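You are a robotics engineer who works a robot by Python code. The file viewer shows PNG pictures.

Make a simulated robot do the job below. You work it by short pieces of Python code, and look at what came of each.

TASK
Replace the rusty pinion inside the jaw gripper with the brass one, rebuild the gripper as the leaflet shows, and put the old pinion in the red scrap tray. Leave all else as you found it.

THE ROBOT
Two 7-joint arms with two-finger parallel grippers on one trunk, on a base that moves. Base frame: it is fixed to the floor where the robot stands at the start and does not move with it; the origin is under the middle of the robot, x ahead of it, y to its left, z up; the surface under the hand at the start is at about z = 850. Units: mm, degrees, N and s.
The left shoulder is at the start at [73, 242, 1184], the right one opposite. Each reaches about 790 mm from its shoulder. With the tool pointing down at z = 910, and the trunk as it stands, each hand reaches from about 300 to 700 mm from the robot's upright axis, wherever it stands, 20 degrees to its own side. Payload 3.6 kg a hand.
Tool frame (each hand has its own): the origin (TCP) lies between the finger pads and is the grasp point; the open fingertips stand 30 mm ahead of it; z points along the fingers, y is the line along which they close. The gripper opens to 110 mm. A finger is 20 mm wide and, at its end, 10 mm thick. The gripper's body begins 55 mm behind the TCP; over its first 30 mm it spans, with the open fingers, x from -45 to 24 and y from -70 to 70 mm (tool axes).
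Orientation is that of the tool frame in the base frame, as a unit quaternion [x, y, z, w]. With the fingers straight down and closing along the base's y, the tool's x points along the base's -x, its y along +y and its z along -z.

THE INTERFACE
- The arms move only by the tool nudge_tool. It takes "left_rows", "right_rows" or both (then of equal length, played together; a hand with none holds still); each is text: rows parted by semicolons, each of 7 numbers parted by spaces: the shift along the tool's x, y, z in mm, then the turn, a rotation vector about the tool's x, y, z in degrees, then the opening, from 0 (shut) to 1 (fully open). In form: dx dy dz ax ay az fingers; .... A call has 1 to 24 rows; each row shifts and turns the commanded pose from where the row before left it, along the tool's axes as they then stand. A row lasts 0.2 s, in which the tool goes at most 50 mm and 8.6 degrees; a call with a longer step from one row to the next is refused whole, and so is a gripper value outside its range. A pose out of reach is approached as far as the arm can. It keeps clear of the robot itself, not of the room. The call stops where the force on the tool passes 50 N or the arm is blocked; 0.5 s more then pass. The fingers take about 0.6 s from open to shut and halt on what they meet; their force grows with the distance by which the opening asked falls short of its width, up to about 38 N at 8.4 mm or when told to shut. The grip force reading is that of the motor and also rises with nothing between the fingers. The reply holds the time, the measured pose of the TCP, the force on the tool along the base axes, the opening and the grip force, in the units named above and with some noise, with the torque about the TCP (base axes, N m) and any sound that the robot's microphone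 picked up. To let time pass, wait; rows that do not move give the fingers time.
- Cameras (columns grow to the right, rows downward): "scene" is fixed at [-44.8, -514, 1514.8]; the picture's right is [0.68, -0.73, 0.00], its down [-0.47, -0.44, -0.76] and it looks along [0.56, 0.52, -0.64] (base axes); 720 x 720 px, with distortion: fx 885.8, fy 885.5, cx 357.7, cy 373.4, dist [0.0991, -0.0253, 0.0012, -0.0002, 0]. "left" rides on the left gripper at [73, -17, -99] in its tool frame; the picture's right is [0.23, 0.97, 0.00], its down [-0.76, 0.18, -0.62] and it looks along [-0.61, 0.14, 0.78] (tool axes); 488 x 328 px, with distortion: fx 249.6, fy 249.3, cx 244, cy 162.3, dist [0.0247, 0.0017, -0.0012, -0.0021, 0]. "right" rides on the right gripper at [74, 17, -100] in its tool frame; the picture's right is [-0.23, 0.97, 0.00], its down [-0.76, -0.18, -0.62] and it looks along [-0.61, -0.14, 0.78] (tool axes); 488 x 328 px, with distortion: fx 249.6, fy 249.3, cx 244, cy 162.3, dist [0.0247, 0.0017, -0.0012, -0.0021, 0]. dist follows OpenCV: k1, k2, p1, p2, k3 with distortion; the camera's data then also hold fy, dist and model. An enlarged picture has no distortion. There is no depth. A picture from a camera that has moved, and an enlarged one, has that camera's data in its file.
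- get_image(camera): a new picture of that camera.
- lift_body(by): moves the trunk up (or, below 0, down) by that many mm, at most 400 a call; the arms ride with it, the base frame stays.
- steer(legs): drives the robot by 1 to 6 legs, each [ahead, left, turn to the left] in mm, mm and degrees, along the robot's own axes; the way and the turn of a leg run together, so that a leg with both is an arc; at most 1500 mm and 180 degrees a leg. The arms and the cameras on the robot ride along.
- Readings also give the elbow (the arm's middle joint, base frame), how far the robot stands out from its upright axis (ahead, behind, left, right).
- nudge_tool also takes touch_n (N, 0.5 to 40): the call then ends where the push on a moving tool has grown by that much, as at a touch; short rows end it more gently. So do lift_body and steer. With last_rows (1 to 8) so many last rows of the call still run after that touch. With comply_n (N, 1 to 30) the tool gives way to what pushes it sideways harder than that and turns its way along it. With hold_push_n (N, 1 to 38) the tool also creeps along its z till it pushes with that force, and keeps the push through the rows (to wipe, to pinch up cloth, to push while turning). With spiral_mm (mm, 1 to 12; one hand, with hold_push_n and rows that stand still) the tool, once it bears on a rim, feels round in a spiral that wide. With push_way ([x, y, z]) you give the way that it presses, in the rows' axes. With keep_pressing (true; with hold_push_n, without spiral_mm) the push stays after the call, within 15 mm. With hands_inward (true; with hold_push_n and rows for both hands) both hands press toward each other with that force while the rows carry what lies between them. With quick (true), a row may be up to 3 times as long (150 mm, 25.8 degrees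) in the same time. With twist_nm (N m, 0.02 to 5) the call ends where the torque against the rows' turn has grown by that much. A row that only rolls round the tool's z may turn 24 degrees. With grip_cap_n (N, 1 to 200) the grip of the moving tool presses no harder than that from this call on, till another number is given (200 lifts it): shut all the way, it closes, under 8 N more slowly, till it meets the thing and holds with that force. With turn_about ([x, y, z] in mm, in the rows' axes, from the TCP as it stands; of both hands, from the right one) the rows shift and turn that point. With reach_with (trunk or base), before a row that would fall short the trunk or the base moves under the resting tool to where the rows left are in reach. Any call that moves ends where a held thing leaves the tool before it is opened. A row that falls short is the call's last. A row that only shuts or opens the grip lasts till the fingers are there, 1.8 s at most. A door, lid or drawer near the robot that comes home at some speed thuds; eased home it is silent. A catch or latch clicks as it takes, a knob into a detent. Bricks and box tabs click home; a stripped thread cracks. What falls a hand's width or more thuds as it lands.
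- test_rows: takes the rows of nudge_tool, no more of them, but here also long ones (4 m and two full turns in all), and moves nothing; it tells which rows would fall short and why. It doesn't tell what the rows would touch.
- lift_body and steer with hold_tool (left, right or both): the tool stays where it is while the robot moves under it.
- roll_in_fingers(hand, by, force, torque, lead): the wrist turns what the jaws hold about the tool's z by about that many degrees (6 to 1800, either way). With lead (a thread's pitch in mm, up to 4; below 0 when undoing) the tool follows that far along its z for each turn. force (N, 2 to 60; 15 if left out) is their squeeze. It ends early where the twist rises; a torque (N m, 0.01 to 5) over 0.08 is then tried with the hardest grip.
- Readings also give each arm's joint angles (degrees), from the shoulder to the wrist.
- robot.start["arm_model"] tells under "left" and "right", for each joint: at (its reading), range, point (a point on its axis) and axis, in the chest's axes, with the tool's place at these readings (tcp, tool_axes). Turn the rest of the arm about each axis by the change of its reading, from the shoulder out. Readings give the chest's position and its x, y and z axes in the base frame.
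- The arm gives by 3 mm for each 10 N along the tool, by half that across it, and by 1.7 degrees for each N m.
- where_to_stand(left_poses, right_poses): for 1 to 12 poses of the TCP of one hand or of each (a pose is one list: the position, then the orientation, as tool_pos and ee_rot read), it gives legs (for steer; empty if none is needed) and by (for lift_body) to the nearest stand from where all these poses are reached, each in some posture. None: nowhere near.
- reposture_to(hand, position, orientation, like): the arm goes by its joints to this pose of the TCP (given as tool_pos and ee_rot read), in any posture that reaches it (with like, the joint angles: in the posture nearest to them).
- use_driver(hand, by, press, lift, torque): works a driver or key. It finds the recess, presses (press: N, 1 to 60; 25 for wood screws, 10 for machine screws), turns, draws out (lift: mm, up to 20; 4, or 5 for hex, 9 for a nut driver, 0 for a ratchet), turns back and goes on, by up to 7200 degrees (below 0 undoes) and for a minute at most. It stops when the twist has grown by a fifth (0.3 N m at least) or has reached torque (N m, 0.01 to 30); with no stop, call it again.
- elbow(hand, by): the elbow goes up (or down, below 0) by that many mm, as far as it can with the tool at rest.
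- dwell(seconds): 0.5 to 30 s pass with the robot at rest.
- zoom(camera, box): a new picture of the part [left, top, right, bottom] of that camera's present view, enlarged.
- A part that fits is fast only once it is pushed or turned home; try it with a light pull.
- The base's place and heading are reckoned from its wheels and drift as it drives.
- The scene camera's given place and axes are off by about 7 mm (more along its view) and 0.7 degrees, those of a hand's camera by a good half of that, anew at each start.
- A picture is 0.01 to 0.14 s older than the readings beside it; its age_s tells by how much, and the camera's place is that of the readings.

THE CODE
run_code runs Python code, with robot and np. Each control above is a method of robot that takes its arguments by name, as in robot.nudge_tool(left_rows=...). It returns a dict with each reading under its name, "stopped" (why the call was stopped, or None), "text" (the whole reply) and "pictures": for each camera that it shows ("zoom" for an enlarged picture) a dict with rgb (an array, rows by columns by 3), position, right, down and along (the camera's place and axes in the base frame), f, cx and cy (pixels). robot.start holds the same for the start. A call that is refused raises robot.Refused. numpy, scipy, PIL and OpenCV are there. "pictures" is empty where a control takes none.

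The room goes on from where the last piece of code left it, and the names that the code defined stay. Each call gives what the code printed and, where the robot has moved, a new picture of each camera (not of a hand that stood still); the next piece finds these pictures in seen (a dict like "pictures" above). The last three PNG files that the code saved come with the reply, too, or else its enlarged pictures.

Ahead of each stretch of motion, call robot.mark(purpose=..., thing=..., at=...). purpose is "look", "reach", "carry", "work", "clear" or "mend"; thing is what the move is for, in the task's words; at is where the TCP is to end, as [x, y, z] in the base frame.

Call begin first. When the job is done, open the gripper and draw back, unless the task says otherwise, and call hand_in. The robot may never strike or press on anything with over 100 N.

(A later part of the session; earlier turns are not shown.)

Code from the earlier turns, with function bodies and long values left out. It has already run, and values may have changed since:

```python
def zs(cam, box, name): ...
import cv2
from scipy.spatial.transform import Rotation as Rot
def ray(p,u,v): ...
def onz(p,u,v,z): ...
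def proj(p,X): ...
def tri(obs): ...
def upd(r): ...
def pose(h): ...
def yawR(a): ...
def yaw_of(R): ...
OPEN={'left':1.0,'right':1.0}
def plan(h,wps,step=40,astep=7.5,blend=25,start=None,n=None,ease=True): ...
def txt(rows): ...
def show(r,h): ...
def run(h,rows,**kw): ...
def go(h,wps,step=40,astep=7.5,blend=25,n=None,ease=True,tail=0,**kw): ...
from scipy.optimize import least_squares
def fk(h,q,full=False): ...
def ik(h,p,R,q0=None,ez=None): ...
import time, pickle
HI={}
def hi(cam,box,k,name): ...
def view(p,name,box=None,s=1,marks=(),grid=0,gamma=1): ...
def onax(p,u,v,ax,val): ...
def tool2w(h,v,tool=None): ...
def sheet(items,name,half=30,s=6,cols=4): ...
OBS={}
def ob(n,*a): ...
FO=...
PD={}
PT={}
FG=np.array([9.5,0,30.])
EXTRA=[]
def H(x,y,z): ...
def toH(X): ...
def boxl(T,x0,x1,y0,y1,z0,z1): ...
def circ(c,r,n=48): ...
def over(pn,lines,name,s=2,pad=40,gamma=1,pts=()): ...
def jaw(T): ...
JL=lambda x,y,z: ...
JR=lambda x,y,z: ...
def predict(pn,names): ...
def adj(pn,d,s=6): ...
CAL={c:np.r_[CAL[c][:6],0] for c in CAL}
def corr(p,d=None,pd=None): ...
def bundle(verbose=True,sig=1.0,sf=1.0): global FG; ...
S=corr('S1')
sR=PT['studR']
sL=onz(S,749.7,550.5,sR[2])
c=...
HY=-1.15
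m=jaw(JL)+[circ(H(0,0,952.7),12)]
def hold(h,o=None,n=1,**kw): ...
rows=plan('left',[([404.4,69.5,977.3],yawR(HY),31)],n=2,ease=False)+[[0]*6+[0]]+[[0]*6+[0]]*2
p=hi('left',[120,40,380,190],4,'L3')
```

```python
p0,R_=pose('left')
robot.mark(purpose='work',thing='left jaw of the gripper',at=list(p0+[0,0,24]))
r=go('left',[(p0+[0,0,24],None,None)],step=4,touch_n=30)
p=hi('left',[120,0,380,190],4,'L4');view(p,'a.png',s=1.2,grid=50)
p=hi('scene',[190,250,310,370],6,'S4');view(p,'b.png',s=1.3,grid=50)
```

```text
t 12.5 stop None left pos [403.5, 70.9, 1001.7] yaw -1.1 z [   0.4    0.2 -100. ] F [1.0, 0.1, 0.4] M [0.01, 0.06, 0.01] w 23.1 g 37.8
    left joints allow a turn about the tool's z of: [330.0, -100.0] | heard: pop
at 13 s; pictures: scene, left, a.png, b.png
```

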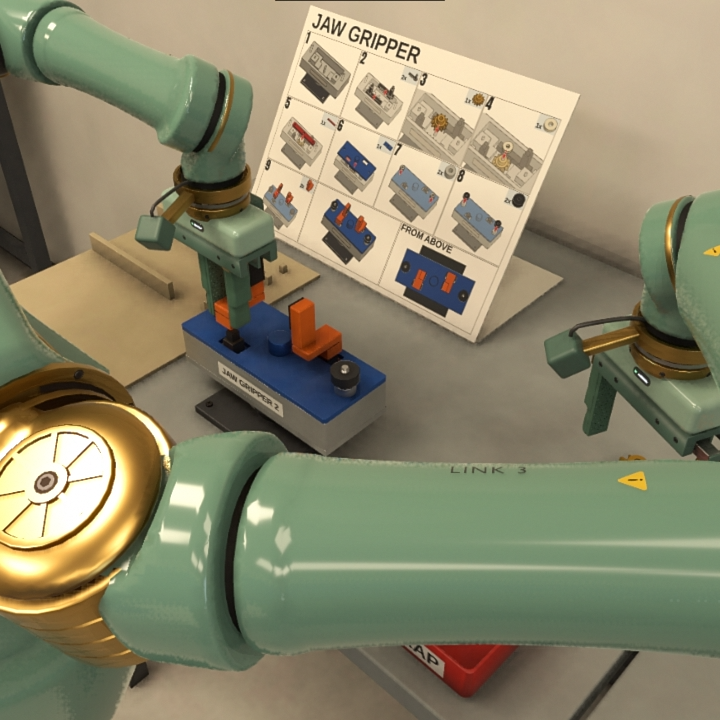

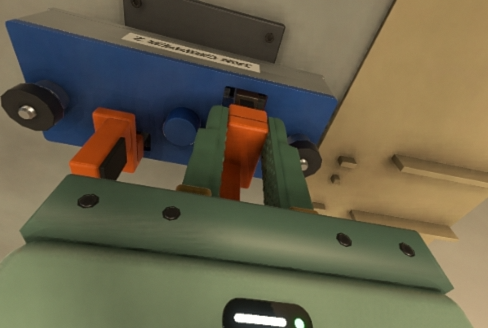

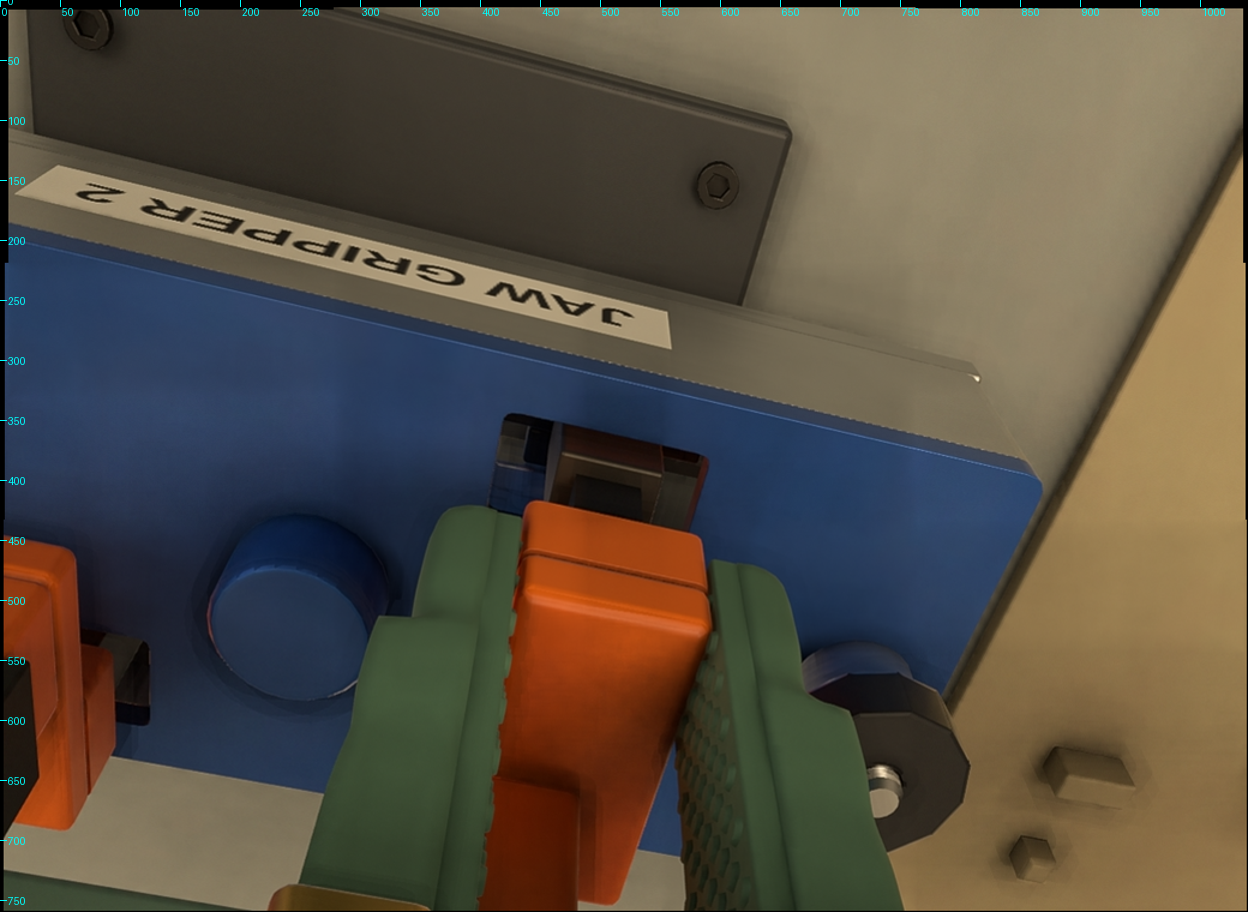

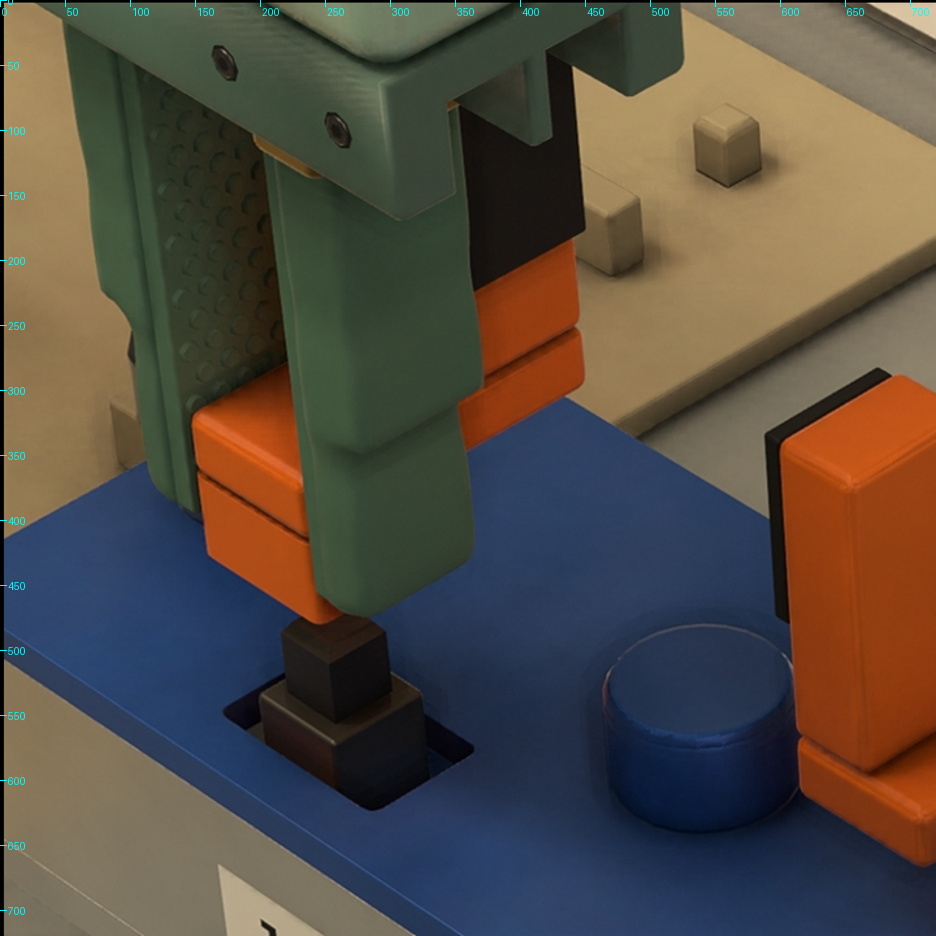

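```python
it=predict('L4',['bolt','bolt2','labTL','labTR','labBL','labBR','peg2','blk2'])+[('L4',735,668,'studL')]
sheet(it,'a.png',half=25,s=6,cols=5)
g=PT['blk2']+Rot.from_euler('z',HY,degrees=True).apply([-32,0,0]);g[2]=900
robot.mark(purpose='carry',thing='left jaw of the gripper',at=[g[0],g[1],888.5])
p0,_=pose('left')
r=go('left',[([p0[0],p0[1]+5,1030],None,None),([g[0]-8,g[1]-15,1020],None,None),([g[0],g[1],960],yawR(HY),None),(g,None,None)],step=35,blend=35)
print(g)
p=hi('left',[120,0,440,190],4,'L5');view(p,'b.png',s=1,grid=50)
p=hi('scene',[130,220,250,340],6,'S5');view(p,'c.png',s=1.3,grid=50)
```

```text
t 15.4 stop None left pos [461.1, 223.4, 904.1] yaw -1.1 z [   0.    0. -100.] F [-0.5, -0.2, -0.8] M [-0.02, 0.03, 0.02] w 23.1 g 38.5
    left joints allow a turn about the tool's z of: [270.0, -80.0]
[461.2 222.4 900. ]
at 15 s; pictures: scene, left, a.png, b.png, c.png
```

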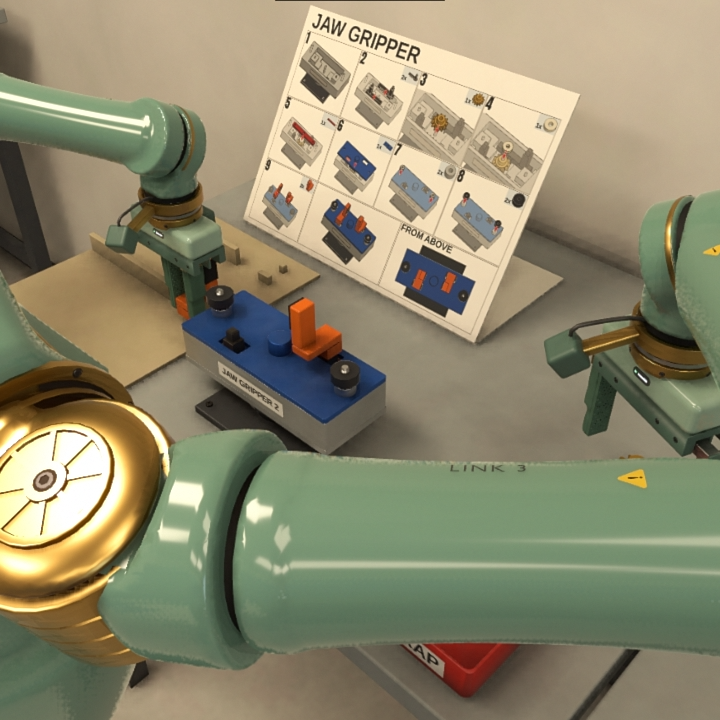

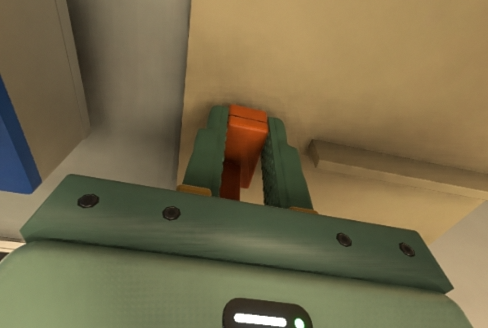

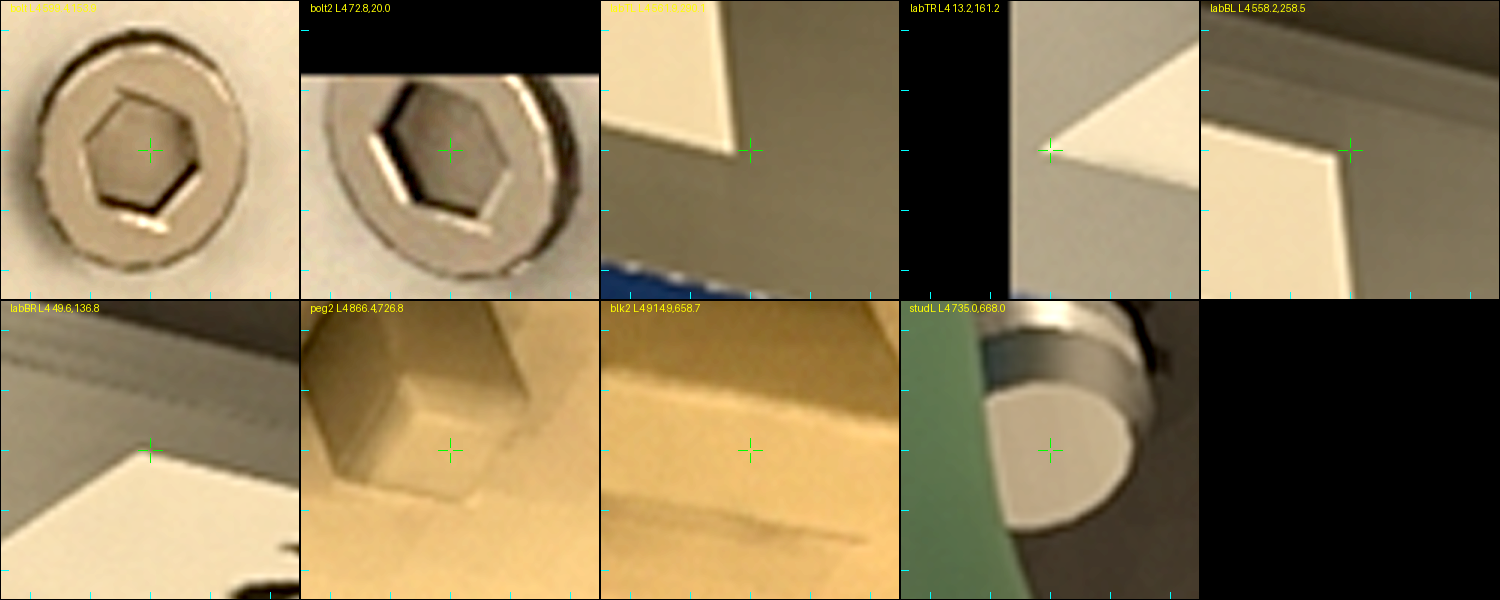

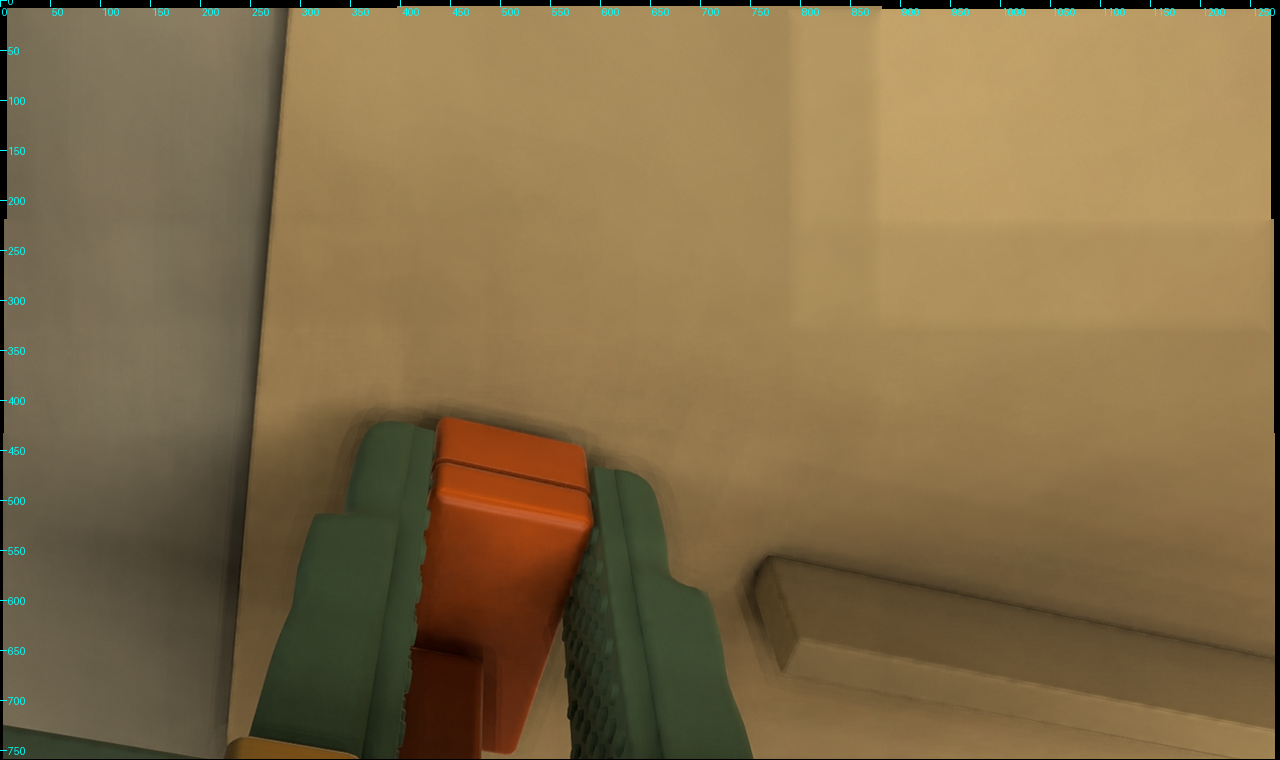

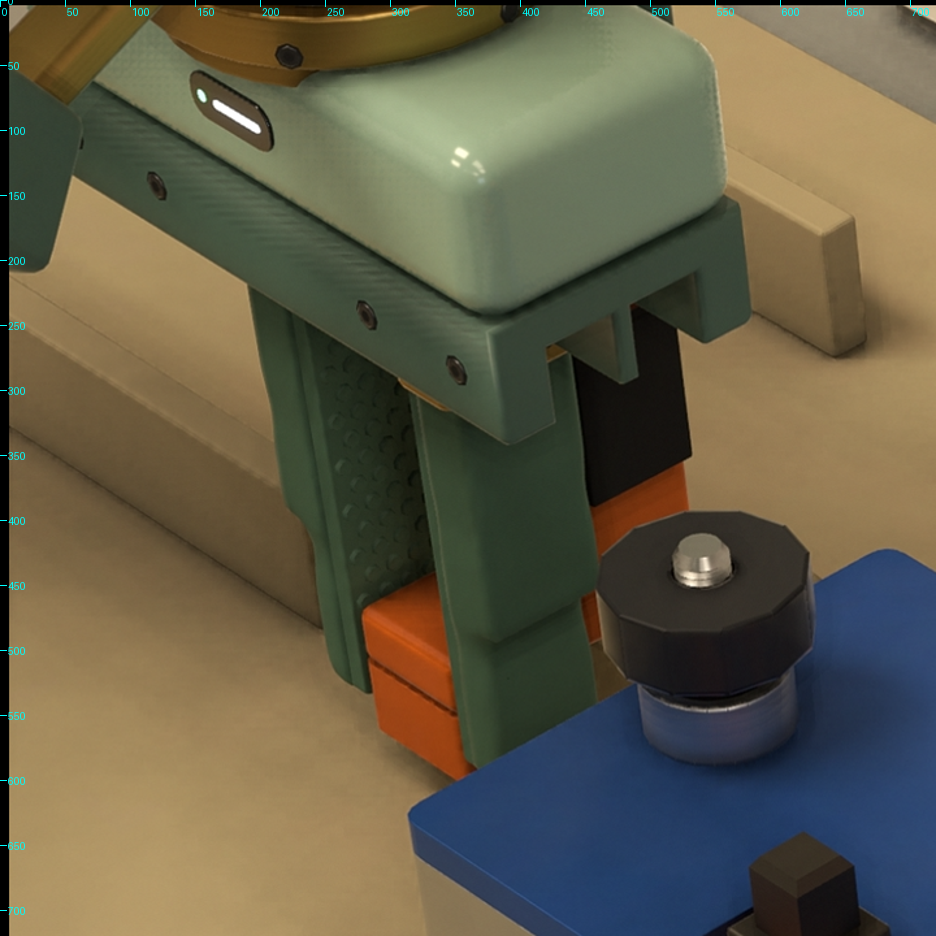

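```python
adj('L4',dict(bolt=(-9,7),bolt2=(-10,2),labTL=(-12,5),labTR=(-13,2),labBL=(-11,4),labBR=(-9,0),peg2=(-12,4)))
ob('studL','L4',735-1,668+.8)
ob('rail2end','L5',791,655)
p0,_=pose('left')
r=go('left',[([461.5,222.4,884],None,None)],step=2.5,ease=False,touch_n=3)
```

```text
t 17.4 stop stopped in row 7 (left hand): the force on the tool changed by as much as was asked; the commanded pose now lies on the row's line, as far along as the tool got left pos [459.8, 223.5, 892.5] yaw -1.1 z [   0.    0. -100.] F [0.1, 0.3, 0.1] M [0.0, -0.04, 0.01] w 23.1 g 37.8
    left joints allow a turn about the tool's z of: [270.0, -80.0] | stopped in row 7 (left hand): the force on the tool changed by as much as was asked; the commanded pose now lies on the row's line, as far along as the tool got
at 17 s; pictures: scene, left
```

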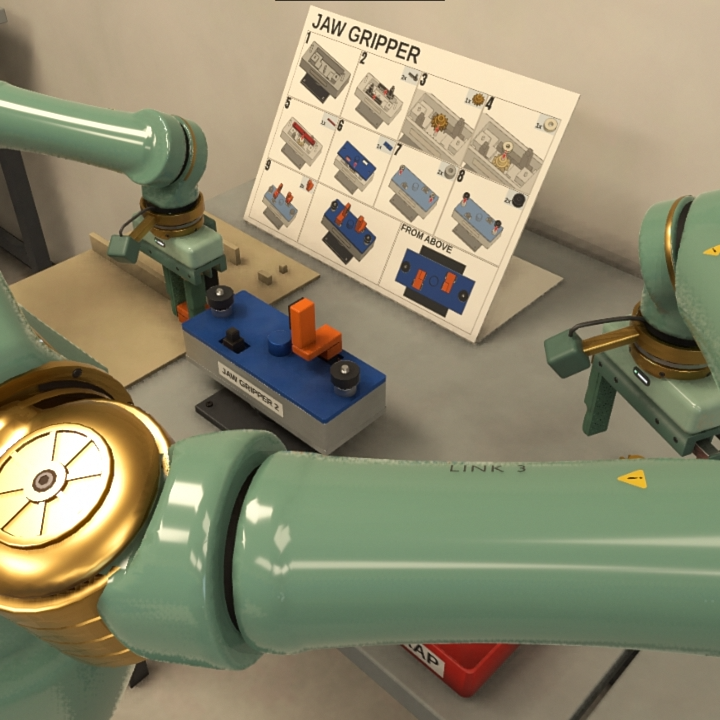

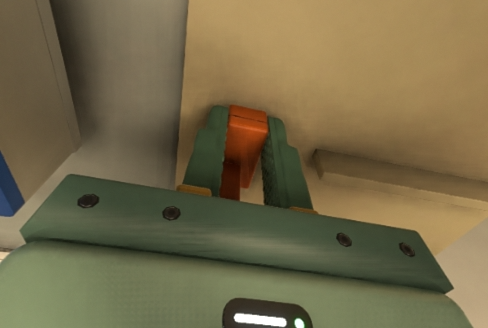

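```python
p=hi('left',[160,60,380,190],4,'L6');view(p,'a.png',s=1.4,grid=50,gamma=.7)
p=hi('scene',[130,230,250,350],6,'S6');view(p,'b.png',s=1.3,grid=50)
bundle(sf=.5)
print(onz(corr('L6'),*proj(corr('L6'),PT['rail2end']),880))
sheet(predict('L6',['rail2end']),'c.png',half=100,s=3,cols=1)
```

```text
cost 36.6 n 80
scene [-4.46, -3.04, -8.7, -0.57, 0.89, 0.33, 0.17] [1.92, 2.0, 5.42, 0.12, 0.12, 0.13, 0.46]
left [0.96, 0.18, -11.89, -0.18, -0.55, -0.39, 0.84] [0.41, 0.57, 1.14, 0.14, 0.13, 0.1, 0.48]
right [0.79, 2.6, 1.7, -0.09, -0.01, -0.04, 0.04] [0.83, 0.87, 1.11, 0.29, 0.27, 0.15, 0.5]
finger [ 9.8 -0.9 30.3]
big [('finger1-1', 'L0', [1.8, -4.0]), ('finger-1-1', 'L0', [1.3, -2.5]), ('finger1-1', 'L1', [2.0, 2.2]), ('finger1-1', 'L2', [-6.1, 1.1]), ('finger11', 'L2', [-3.1, 1.9]), ('finger-11', 'L2', [-2.8, 2.2]), ('finger11', 'S2', [-3.2, -0.6])]
studR [428.4 -66.5 967.5] [0.5 0.6 0.9]
bolt [373.7  85.9 862.5] [0.5 0.3 1.2]
labTL [386.3  77.9 919.6] [0.4 0.3 1. ]
labTR [384.3 -21.9 920. ] [0.4 0.5 1. ]
labBL [386.2  77.9 901.5] [0.4 0.3 1.1]
labBR [384.2 -21.9 901.9] [0.5 0.5 1. ]
peg1 [614.7 218.4 864.9] [1.  0.7 1.4]
peg2 [525.4 220.4 863.7] [0.8 0.6 1.4]
blk2 [492.5 220.6 866.9] [0.8 0.5 1.5]
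matFR [643.6 178.2 853.7] [1.1 0.8 1.4]
rail2end [475.5 276.2 879.1] [0.7 0.5 1.2]
rail1end [586.1 274.6 878.9] [1.  0.7 1.5]
studL [432.9 121.4 965.6] [0.7 0.6 1.1]
bolt2 [371.6 -30.1 862. ] [0.8 1.1 3. ]
[474.8 275.6 880. ]
at 17 s; pictures: a.png, b.png, c.png
```

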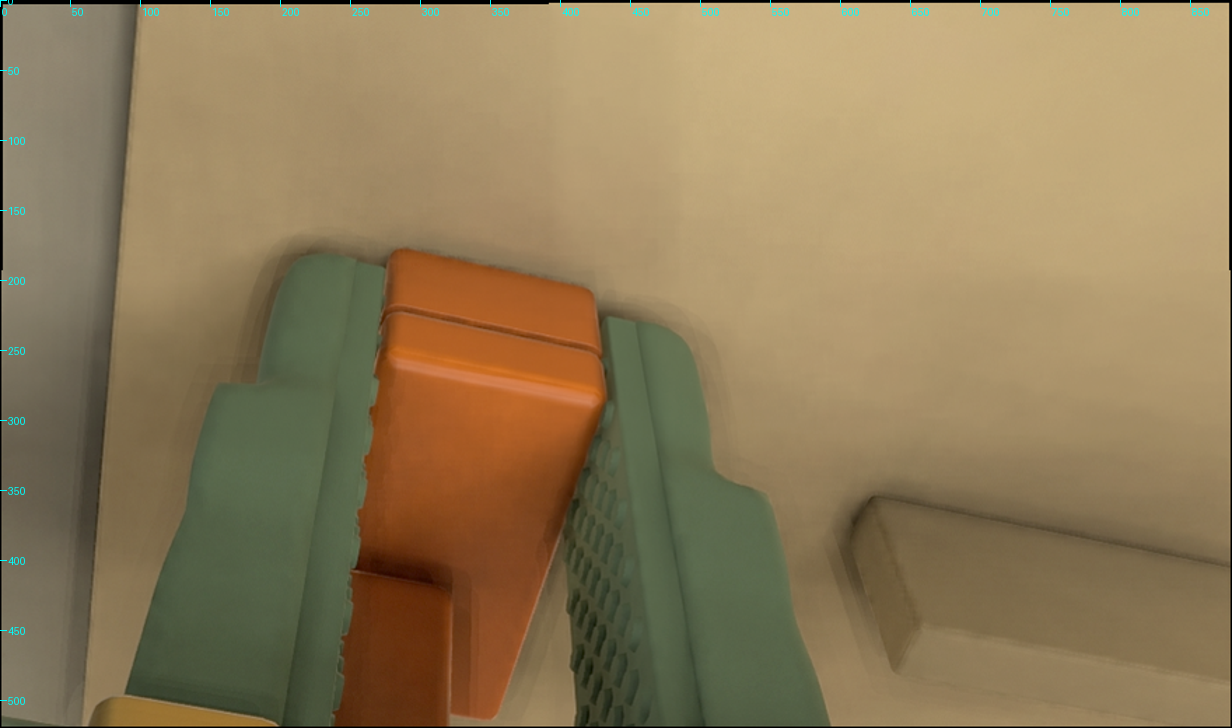

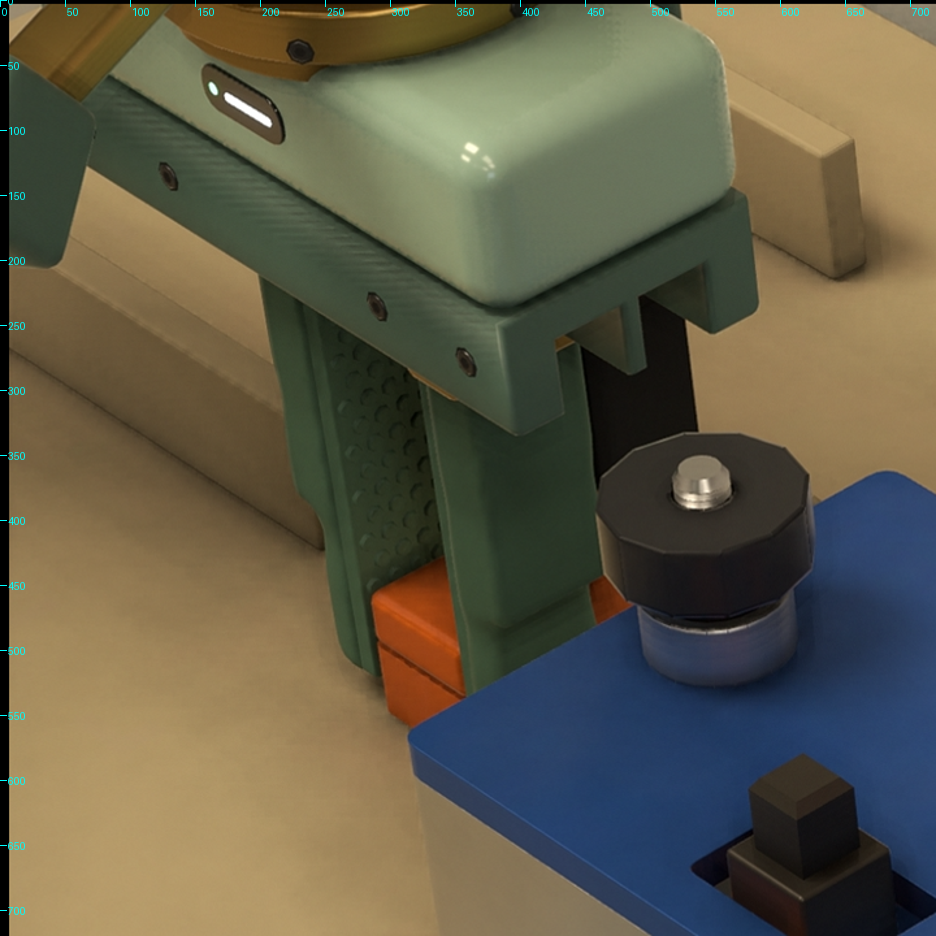

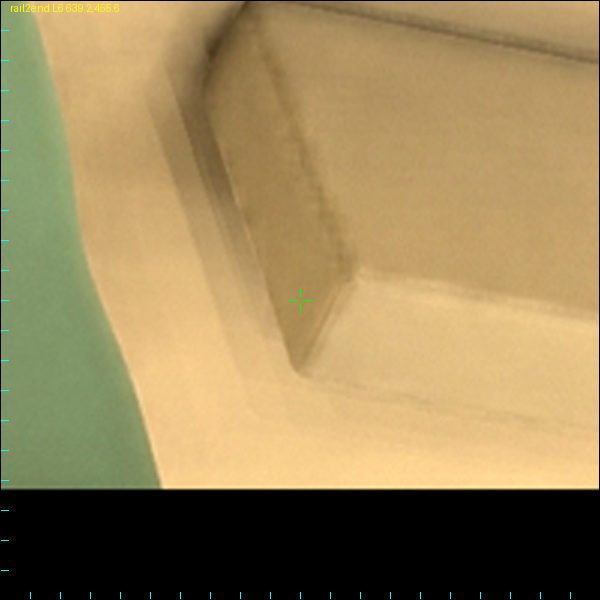

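```python
def darkc(pn,u,v,r=22):
    a=HI[pn]['rgb'].astype(float);u0,v0=int(u),int(v);w=a[v0-r:v0+r+1,u0-r:u0+r+1]
    g=(w[...,1]-0.5*(w[...,0]+w[...,2]))/(w.sum(2)+30)   # greenness
    t=0.5*(np.median(g)+g[r-3:r+4,r-3:r+4].mean());m=(cv2.GaussianBlur(g,(0,0),1)<t).astype(np.uint8)
    n,lb=cv2.connectedComponents(m);m=(lb==lb[r,r]);ys,xs=np.nonzero(m)
    hull=cv2.convexHull(np.c_[xs,ys].astype(np.int32));M=cv2.moments(hull)
    return np.array([u0-r+M['m10']/M['m00'],v0-r+M['m01']/M['m00']])
BO={'S2':('L1',[(382/1.4,116/1.4),(515/1.4,184/1.4)]),'S3':('L2',[(266/1.3,242/1.3),(377/1.3,308/1.3)]),'S4':('L4',[(225/1.3,63/1.3),(338/1.3,130/1.3)]),
'S5':('L5',[(366/1.3,315/1.3),(456/1.3,370/1.3)]),'S6':('L6',[(376/1.3,306/1.3),(465/1.3,362/1.3)])}
BO={k:(t,[darkc(k,*q) for q in qs]) for k,(t,qs) in BO.items()}
def fb(x):
    e=[]
    for k,(t,qs) in BO.items():
        for i,q in enumerate(qs): e+=list(proj(corr(k),tool2w('left',x[3*i:3*i+3],HI[t]['tool']))-q)
    return np.r_[e,(x[0]-24)*2,(x[3]-24)*2]
s=least_squares(fb,[24,-30,-62,24,-60,-62]);print(s.x);print(s.fun[:-2].reshape(-1,4))
for k in ['L0','L1','L2','L3','L4','L5','L6']:
    p0,R_=HI[k]['tool'];A=np.array([HI[k]['right'],HI[k]['down'],HI[k]['along']])
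    print(k,np.round(R_.inv().apply(HI[k]['position']-p0),2).tolist(),np.round(R_.inv().apply(A[2]),4).tolist(),np.round(R_.inv().apply(A[0]),4).tolist(),np.round(PD.get(k,0),2).tolist())
print(robot.get_image(camera='left')['text'])
```

```text
[ 23.8 -24.8 -63.8  23.7 -45.3 -63.8]
[[-1.7  2.8 -1.7  2.9]
 [ 6.1 -0.4  6.2 -0.2]
 [ 2.4  3.1  2.3  3. ]
 [-1.  -3.7 -1.1 -4. ]
 [-6.9 -3.1 -6.9 -3. ]]
L0 [72.4, -16.7, -100.4] [-0.6058, 0.1415, 0.7829] [0.2291, 0.9734, 0.0013] [0.03, -0.05, -0.02, 0.02, 0.02, 0.0]
L1 [72.87, -17.31, -100.04] [-0.6057, 0.1417, 0.783] [0.2264, 0.974, -0.0012] [-0.1, 0.11, 0.2, -0.08, -0.08, -0.05]
L2 [72.87, -16.0, -98.79] [-0.6078, 0.1411, 0.7814] [0.2275, 0.9738, 0.0011] [0.05, -0.19, -0.26, 0.07, 0.02, 0.02]
L3 [74.37, -16.79, -100.61] [-0.608, 0.1418, 0.7813] [0.2275, 0.9738, 0.0003] 0
L4 [72.66, -17.56, -99.93] [-0.6076, 0.1411, 0.7816] [0.2253, 0.9743, -0.0008] [0.06, -0.1, -0.01, 0.04, 0.03, -0.02]
L5 [73.26, -17.87, -98.3] [-0.6058, 0.1405, 0.7831] [0.2258, 0.9742, -0.0002] [0.08, 0.22, -0.02, -0.06, 0.02, 0.01]
L6 [72.58, -16.95, -100.1] [-0.6083, 0.1401, 0.7813] [0.2254, 0.9743, 0.0008] 0
taken
at 17 s; pictures: none, as the robot has not moved
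```

```python
MT={};MA={}
for h in('left','right'):
    p=robot.start['pictures'][h];p0=np.array(robot.start[h+'_tool_pos']);R_=Rot.from_quat(robot.start[h+'_ee_rot'])
    MT[h]=R_.inv().apply(p['position']-p0);A=np.array([R_.inv().apply(p[k]) for k in('right','down','along')]).T;MA[h]=A
    print(h,np.round(MT[h],2).tolist(),np.round(A.T,4).tolist())
def cam2tool(p,h):
    A=np.array([p['right'],p['down'],p['along']]).T;R_=Rot.from_matrix(A@MA[h].T);return p['position']-R_.apply(MT[h]),R_
for k in ['L0','L1','L2','L3','L4','L5','L6']:
    a=cam2tool(HI[k],'left');print(k,a[0],HI[k]['tool'][0],np.round((a[1]*HI[k]['tool'][1].inv()).as_rotvec(degrees=True),2).tolist())
def fb(x):
    e=[]
    for k,(t,qs) in BO.items():
        for i,q in enumerate(qs): e+=list(proj(corr(k),tool2w('left',x[3*i:3*i+3],cam2tool(HI[t],'left')))-q)
    return np.r_[e,(x[0]-24)*2,(x[3]-24)*2]
s=least_squares(fb,[24,-30,-62,24,-60,-62]);print(s.x);print(s.fun[:-2].reshape(-1,4))
for i in range(3):
    r=robot.get_image(camera='left');print(r.keys(),cam2tool(r['pictures']['left'],'left')[0])
print(cam2tool(seen['left'],'left')[0])
```

```text
left [72.43, -16.56, -100.3] [[0.2273, 0.9738, 0.0015], [-0.7619, 0.1787, -0.6225], [-0.6065, 0.1403, 0.7826]]
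right [75.4, 15.6, -99.45] [[-0.2268, 0.9739, -0.0006], [-0.7604, -0.1774, -0.6247], [-0.6086, -0.1412, 0.7809]]
L0 [ 504.3  257.8 1101.9] [ 504.4  257.8 1101.8] [0.0, 0.03, 0.11]
L1 [ 391.2   65.8 1074.9] [ 391.7   66.4 1075.2] [0.14, 0.07, -0.05]
L2 [404.7  68.  975.4] [404.9  67.3 976.8] [0.04, -0.11, 0.01]
L3 [402.2  69.4 978.8] [404.   69.4 978.3] [0.09, -0.11, 0.02]
L4 [ 403.4   70.  1001.4] [ 403.5   70.9 1001.7] [0.15, -0.06, -0.11]
L5 [460.2 222.1 902. ] [461.1 223.4 904.1] [0.08, 0.07, -0.08]
L6 [459.9 223.1 892.5] [459.8 223.5 892.5] [0.06, -0.11, -0.11]
[ 23.5 -24.4 -64.8  23.5 -45.  -64.9]
[[-1.8  0.5 -1.7  0.7]
 [ 1.9  0.   2.   0. ]
 [ 5.   1.4  4.9  1.4]
 [ 0.3  4.6  0.2  4.5]
 [-6.5 -6.9 -6.5 -6.9]]
dict_keys(['stopped', 'text', 'taken', 'pictures']) [459.9 223.1 892.5]
dict_keys(['stopped', 'text', 'taken', 'pictures']) [459.9 223.1 892.5]
dict_keys(['stopped', 'text', 'taken', 'pictures']) [459.9 223.1 892.5]
[459.9 223.1 892.5]
at 17 s; pictures: none, as the robot has not moved
```

```python
def shift(a,b):
    g=lambda x:cv2.GaussianBlur(cv2.cvtColor(x,cv2.COLOR_RGB2GRAY).astype(np.float32),(0,0),1)
    M=np.eye(2,3,dtype=np.float32)
    _,M=cv2.findTransformECC(g(a),g(b),M,cv2.MOTION_TRANSLATION,(3,100,1e-6));return M[:,2]
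def snap():
    a=robot.zoom(camera='left',box=[290,130,371,184])['pictures']['zoom'];b=robot.zoom(camera='scene',box=[130,200,250,320])['pictures']['zoom'];return a,b
Z=[snap()]
for i in range(2):
    r=upd(robot.dwell(seconds=0.5));show(r,'left');print(r['right_tool_pos'],r['chest position'],r['left_joint angles']);Z.append(snap())
for a,b in Z:
    print(a['position'],np.round(a['along'],4).tolist(),b['position'],'hand px',np.round(shift(Z[0][0]['rgb'],a['rgb']),2).tolist(),'scene body',np.round(shift(Z[0][1]['rgb'][250:500,150:500],b['rgb'][250:500,150:500]),2).tolist(),'scene static',np.round(shift(Z[0][1]['rgb'][520:,480:],b['rgb'][520:,480:]),2).tolist())
print(tool2w('right',[74,17,-100],HI['R1']['tool']),HI['R1']['position'],robot.get_image(camera='right')['pictures']['right']['position'],tool2w('right',[74,17,-100]))
```

```text
t 17.9 stop None left pos [460.3, 222.8, 890.7] yaw -1.1 z [   0.2   -0.  -100. ] F [-0.3, -0.1, 1.1] M [0.02, 0.0, 0.01] w 23.1 g 38.7
[485.3, -346.8, 1002.4] [53.6, -0.7, 1186.0] [82.4, 48.5, -88.2, 108.1, 107.6, -100.6, 90.1]
t 18.4 stop None left pos [460.3, 222.8, 890.7] yaw -1.1 z [   0.2   -0.  -100. ] F [0.1, -0.1, 0.4] M [0.01, 0.0, 0.02] w 23.1 g 38.1
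[485.3, -346.8, 1002.3] [53.6, -0.7, 1186.0] [82.4, 48.5, -88.2, 108.1, 107.6, -100.6, 90.0]
[386.9 208.  992.6] [0.611, 0.1279, -0.7813] [ -44.8 -514.  1514.8] hand px [0.0, 0.0] scene body [0.0, 0.0] scene static [0.0, -0.0]
[387.5 207.1 991.3] [0.6117, 0.1302, -0.7803] [ -44.8 -514.  1514.8] hand px [4.679999828338623, 4.28000020980835] scene body [1.5099999904632568, 3.9200000762939453] scene static [0.009999999776482582, 0.009999999776482582]
[387.5 207.1 991.3] [0.6117, 0.1299, -0.7804] [ -44.8 -514.  1514.8] hand px [4.71999979019165, 4.269999980926514] scene body [1.3799999952316284, 3.9100000858306885] scene static [0.0, 0.009999999776482582]
[ 425.4 -300.2 1102.3] [ 425.1 -300.1 1102.1] [ 425.2 -300.1 1102.1] [ 425.3 -300.4 1102.4]
at 18 s; pictures: scene, 139_zoom.png, 141_zoom.png, 142_zoom.png
```

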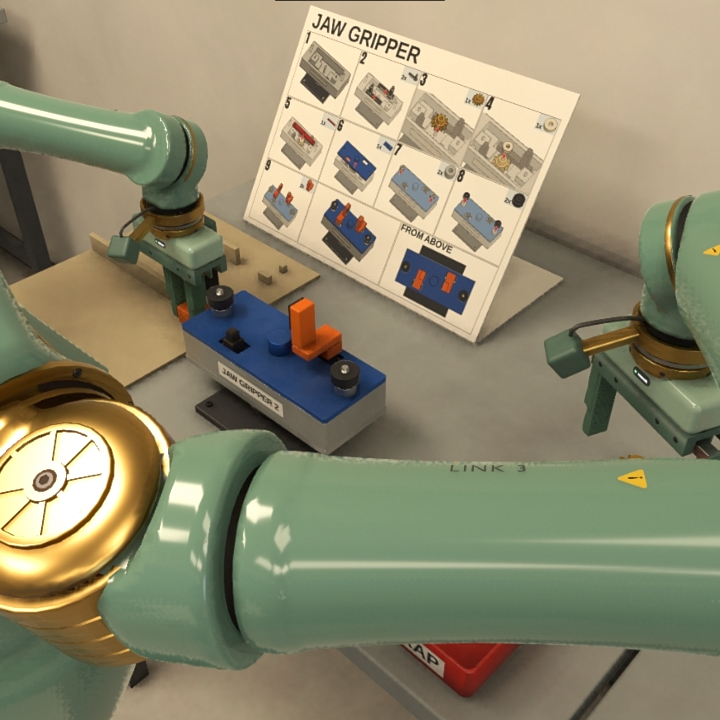

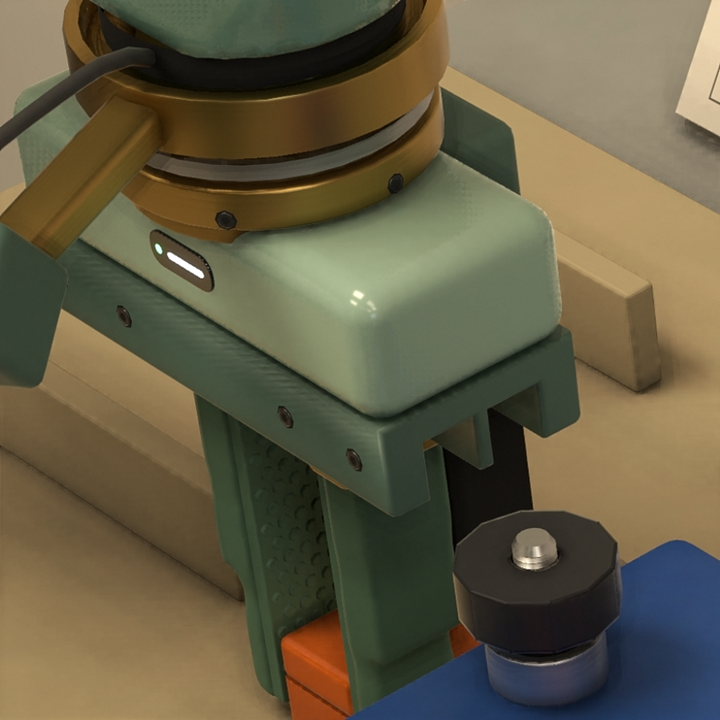

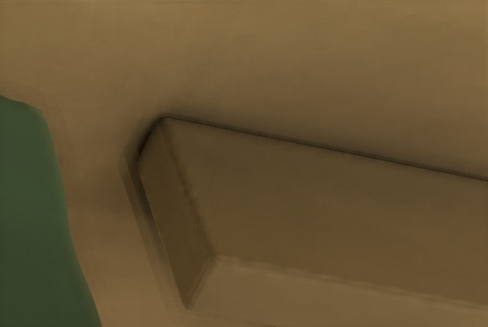

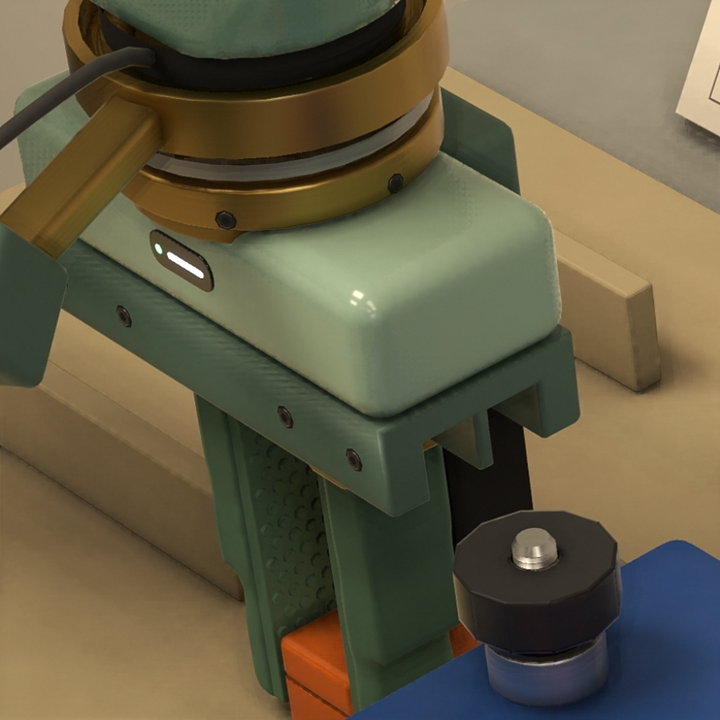

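```python
MT={'left':np.array([73.1,-17,-99.5]),'right':np.array([74.3,16.6,-99.7])}
for h,sg in(('left',1),('right',-1)):
    A=np.array([[sg*.2268,.9739,0],[-.7610,sg*.1774,-.6238],[-.6072,sg*.1412,.7818]]).T;U,_,Vt=np.linalg.svd(A);MA[h]=U@Vt
def fuse(p):
    if p['cam']=='scene' or p.get('fused'): return
    h=p['cam'];a=cam2tool(p,h);b=p['tool'];pp=(a[0]+b[0])/2;R_=Rot.concatenate([a[1],b[1]]).mean()
    A=R_.as_matrix()@MA[h];p.update(tool=(pp,R_),position=pp+R_.apply(MT[h]),right=A[:,0],down=A[:,1],along=A[:,2],fused=True)
for k in HI: fuse(HI[k])
_hi=hi
def hi(cam,box,k,name):
    p=_hi(cam,box,k,name);fuse(p);PD.pop(name,None);return p
ob('rail2end','L6',*(proj(corr('L6'),PT['rail2end'])*0+[647.5,463.5]))
PSIG=np.array([.45,.45,.45,.07,.07,.07])
TB={'b1':np.array([23.7,-24.6,-64.3]),'b2':np.array([23.7,-45.2,-64.3])}
def truetool(k,pd=None):
    p=HI[k];return cam2tool(corr(p,np.zeros(7),PD.get(k) if pd is None else pd),p['cam'])
def bundle(verbose=True,sig=1.0,sf=.4):
    global FG
    names=[n for n in OBS if len(OBS[n])>=2]
    pics=sorted({k for n in names for k in OBS[n]}|{f[0] for f in FO}|set(BO)|{t for t,_ in BO.values()});hp=[k for k in pics if HI[k]['cam']!='scene']
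    X0=[tri([(corr(k),*uv) for k,uv in OBS[n].items()])[0] for n in names]
    x0=np.concatenate([CAL['scene'],CAL['left'],CAL['right'],FG,TB['b1'],TB['b2'],np.ravel([PD.get(k,np.zeros(6)) for k in hp]),np.ravel(X0)])
    def un(x):
        cal=dict(scene=x[:7],left=x[7:14],right=x[14:21]);pd={k:x[30+6*i:36+6*i] for i,k in enumerate(hp)}
        return cal,x[21:24],pd,dict(zip(names,x[30+6*len(hp):].reshape(-1,3)))
    def f(x,lab=None):
        cal,fg,pd,X=un(x);C={k:corr(HI[k],cal[HI[k]['cam']],pd.get(k)) for k in pics};e=[];T={k:truetool(k,pd[k]) for k in hp}
        for n in names:
            for k,uv in OBS[n].items():
                r=proj(C[k],X[n])-uv;e+=list(r/sig)
                if lab is not None: lab.append((n,k,r))
        for k,h,tk,w,sx,sy,u,v in FO:
            r=proj(C[k],tool2w(h,[sx*fg[0],sy*(w/2-fg[1]),fg[2]],T[tk]))-(u,v);e+=list(r/2)
            if lab is not None: lab.append(('finger%d%d'%(sx,sy),k,r))
        for k,(t,qs) in BO.items():
            for i,q in enumerate(qs):
                r=proj(C[k],tool2w('left',x[24+3*i:27+3*i],T[t]))-q;e+=list(r)
                if lab is not None: lab.append(('hb',k,r))
        e+=[(x[24]-24)/1.5,(x[27]-x[24])*5,(x[29]-x[26])*5,(x[25]+25)/5,(x[26]+64)/5]
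        for g in EXTRA: e+=list(np.atleast_1d(g(X)))
        e+=list(cal['scene']/[4,4,10,.45,.45,.45,sf])+list(cal['left']/[2.3,2.3,6,.3,.3,.3,sf])+list(cal['right']/[2.3,2.3,6,.3,.3,.3,sf])+list((fg-[10,0,30])/[.7,1.5,.7])
        for k in hp: e+=list(pd[k]/PSIG)
        return np.array(e)
    s=least_squares(f,x0,loss='soft_l1',f_scale=2,max_nfev=30);cal,fg,pd,X=un(s.x);CAL.update(cal);FG=fg;PD.update(pd);PT.update(X);TB.update(b1=s.x[24:27],b2=s.x[27:30])
    cov=np.linalg.inv(s.jac.T@s.jac);sd=np.sqrt(np.diag(cov));SC,_,_,SX=un(sd)
    lab=[];f(s.x,lab)
    print('cost',round(s.cost,1),'n',len(s.fun)-len(x0));[print(c,np.round(CAL[c],2).tolist(),np.round(SC[c],2).tolist()) for c in CAL];print('finger',fg,TB)
    print('big',[(n,k,np.round(r,1).tolist()) for n,k,r in lab if np.linalg.norm(r)>2.5])
    if verbose:
        for n in names: print(n,X[n],SX[n])
        print({k:np.round(v[:3],1).tolist() for k,v in PD.items()})
EXTRA[:]=[lambda X:[(X['studL'][2]-X['studR'][2])/.3,(X['labTL'][2]-X['labTR'][2])/.2,(X['peg1'][2]-X['peg2'][2])/.3,(X['rail1end'][2]-X['rail2end'][2])/.3,(X['bolt'][2]-X['bolt2'][2])/.2,(X['matFR'][2]-856.3)/.7]]
t0=time.time();bundle();print(time.time()-t0)
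```

```text
cost 20.9 n 107
scene [1.4, 0.48, -6.86, -0.34, 0.55, 0.48, 0.06] [1.81, 1.73, 4.51, 0.1, 0.11, 0.12, 0.37]
left [0.46, 0.48, -10.27, -0.31, -0.35, -0.35, -0.09] [0.38, 0.55, 0.98, 0.14, 0.13, 0.1, 0.34]
right [0.99, 3.0, 1.59, -0.09, 0.0, -0.08, 0.02] [0.83, 0.84, 0.93, 0.29, 0.27, 0.15, 0.4]
finger [ 9.8 -0.7 29.7] {'b1': array([ 23.9, -26.1, -65.1]), 'b2': array([ 23.9, -46.8, -65.1])}
big []
studR [429.6 -66.4 966.7] [0.5 0.6 0.8]
bolt [374.1  86.4 863.2] [0.4 0.4 1. ]
labTL [386.8  78.3 919.9] [0.4 0.3 0.8]
labTR [385.1 -21.7 919.9] [0.5 0.5 0.8]
labBL [386.7  78.3 902. ] [0.4 0.4 0.9]
labBR [385.  -21.7 901.8] [0.5 0.5 0.8]
peg1 [614.3 219.2 866.5] [0.8 0.7 0.8]
peg2 [524.7 220.9 866.3] [0.6 0.5 0.8]
blk2 [492.3 221.3 868.6] [0.6 0.5 1.1]
matFR [642.8 178.7 855.7] [0.9 0.8 0.7]
rail2end [475.3 276.8 881.3] [0.5 0.5 0.7]
rail1end [585.4 275.1 881.3] [0.7 0.7 0.7]
studL [433.1 121.6 966.5] [0.5 0.5 0.8]
bolt2 [372.1 -29.3 863.2] [0.5 0.6 1. ]
{'L0': [0.0, -0.1, -0.1], 'L1': [-0.7, 0.2, 0.7], 'R1': [0.0, 0.0, 0.0], 'L2': [0.3, -0.3, -0.1], 'L4': [0.0, -0.1, -0.3], 'L5': [0.6, 0.4, -0.6], 'L6': [-0.3, 0.0, 0.3]}
8.298079252243042
at 18 s; pictures: none, as the robot has not moved
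```

```python
HC=np.r_[(PT['studL']+PT['studR'])[:2]/2,0];HY=-1.05
PUT={'jawL':(np.array([460.3,222.8,891.0]),yawR(-1.1))}
def show(r,h):
    print('t',r.get('time'),'stop',(r['stopped'] or '')[:75],'|',h,'pos',r[h+'_tool_pos'],'yaw %.1f'%yaw_of(Rot.from_quat(r[h+'_ee_rot'])),'z',np.round(Rot.from_quat(r[h+'_ee_rot']).apply([0,0,1])*100,1)[:2],'F',r[h+'_wrist_force'],'M',[round(float(x),2) for x in r[h+'_moment']],'w',r[h+'_gripper_width'],'g',r[h+'_grasp_force'])
    ex=[l for l in r['text'].split('\n') if not l.startswith(('time','left_','right_','trunk travel','robot x','stands out','chest','stopped in row','left joints allow','right joints allow'))]
    if ex: print('   ',' | '.join(ex))
p0,_=pose('left')
robot.mark(purpose='clear',thing='left jaw of the gripper',at=list(p0+[0,0,40]))
hold('left',38)
g=JR(0,0,0);print(g)
robot.mark(purpose='reach',thing='right jaw of the gripper',at=[g[0],g[1],978])
r=go('left',[(p0+[0,0,70],None,None),([462,195,1030],None,None),([460,40,1058],None,None),([g[0]+1,g[1],1050],yawR(HY),None),([g[0],g[1],1003],None,None)],step=38,blend=30,tail=1)
p=hi('left',[100,0,460,190],4,'L7');view(p,'a.png',s=1,grid=50)
p=hi('scene',[150,230,270,350],6,'S7');view(p,'b.png',s=1.3,grid=50)
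```

```text
t 18.8 stop  | left pos [460.7, 224.2, 891.5] yaw -1.1 z [ 0.2 -0. ] F [-0.4, -0.4, 0.5] M [0.0, 0.03, 0.0] w 38.1 g 0.1
[457.1 -14.6 944.3]
t 21.7 stop  | left pos [458.0, -16.0, 1002.8] yaw -1.1 z [0.  0.2] F [0.2, -0.2, 0.0] M [0.03, 0.04, 0.0] w 38.1 g 0.0
at 22 s; pictures: scene, left, a.png, b.png
```

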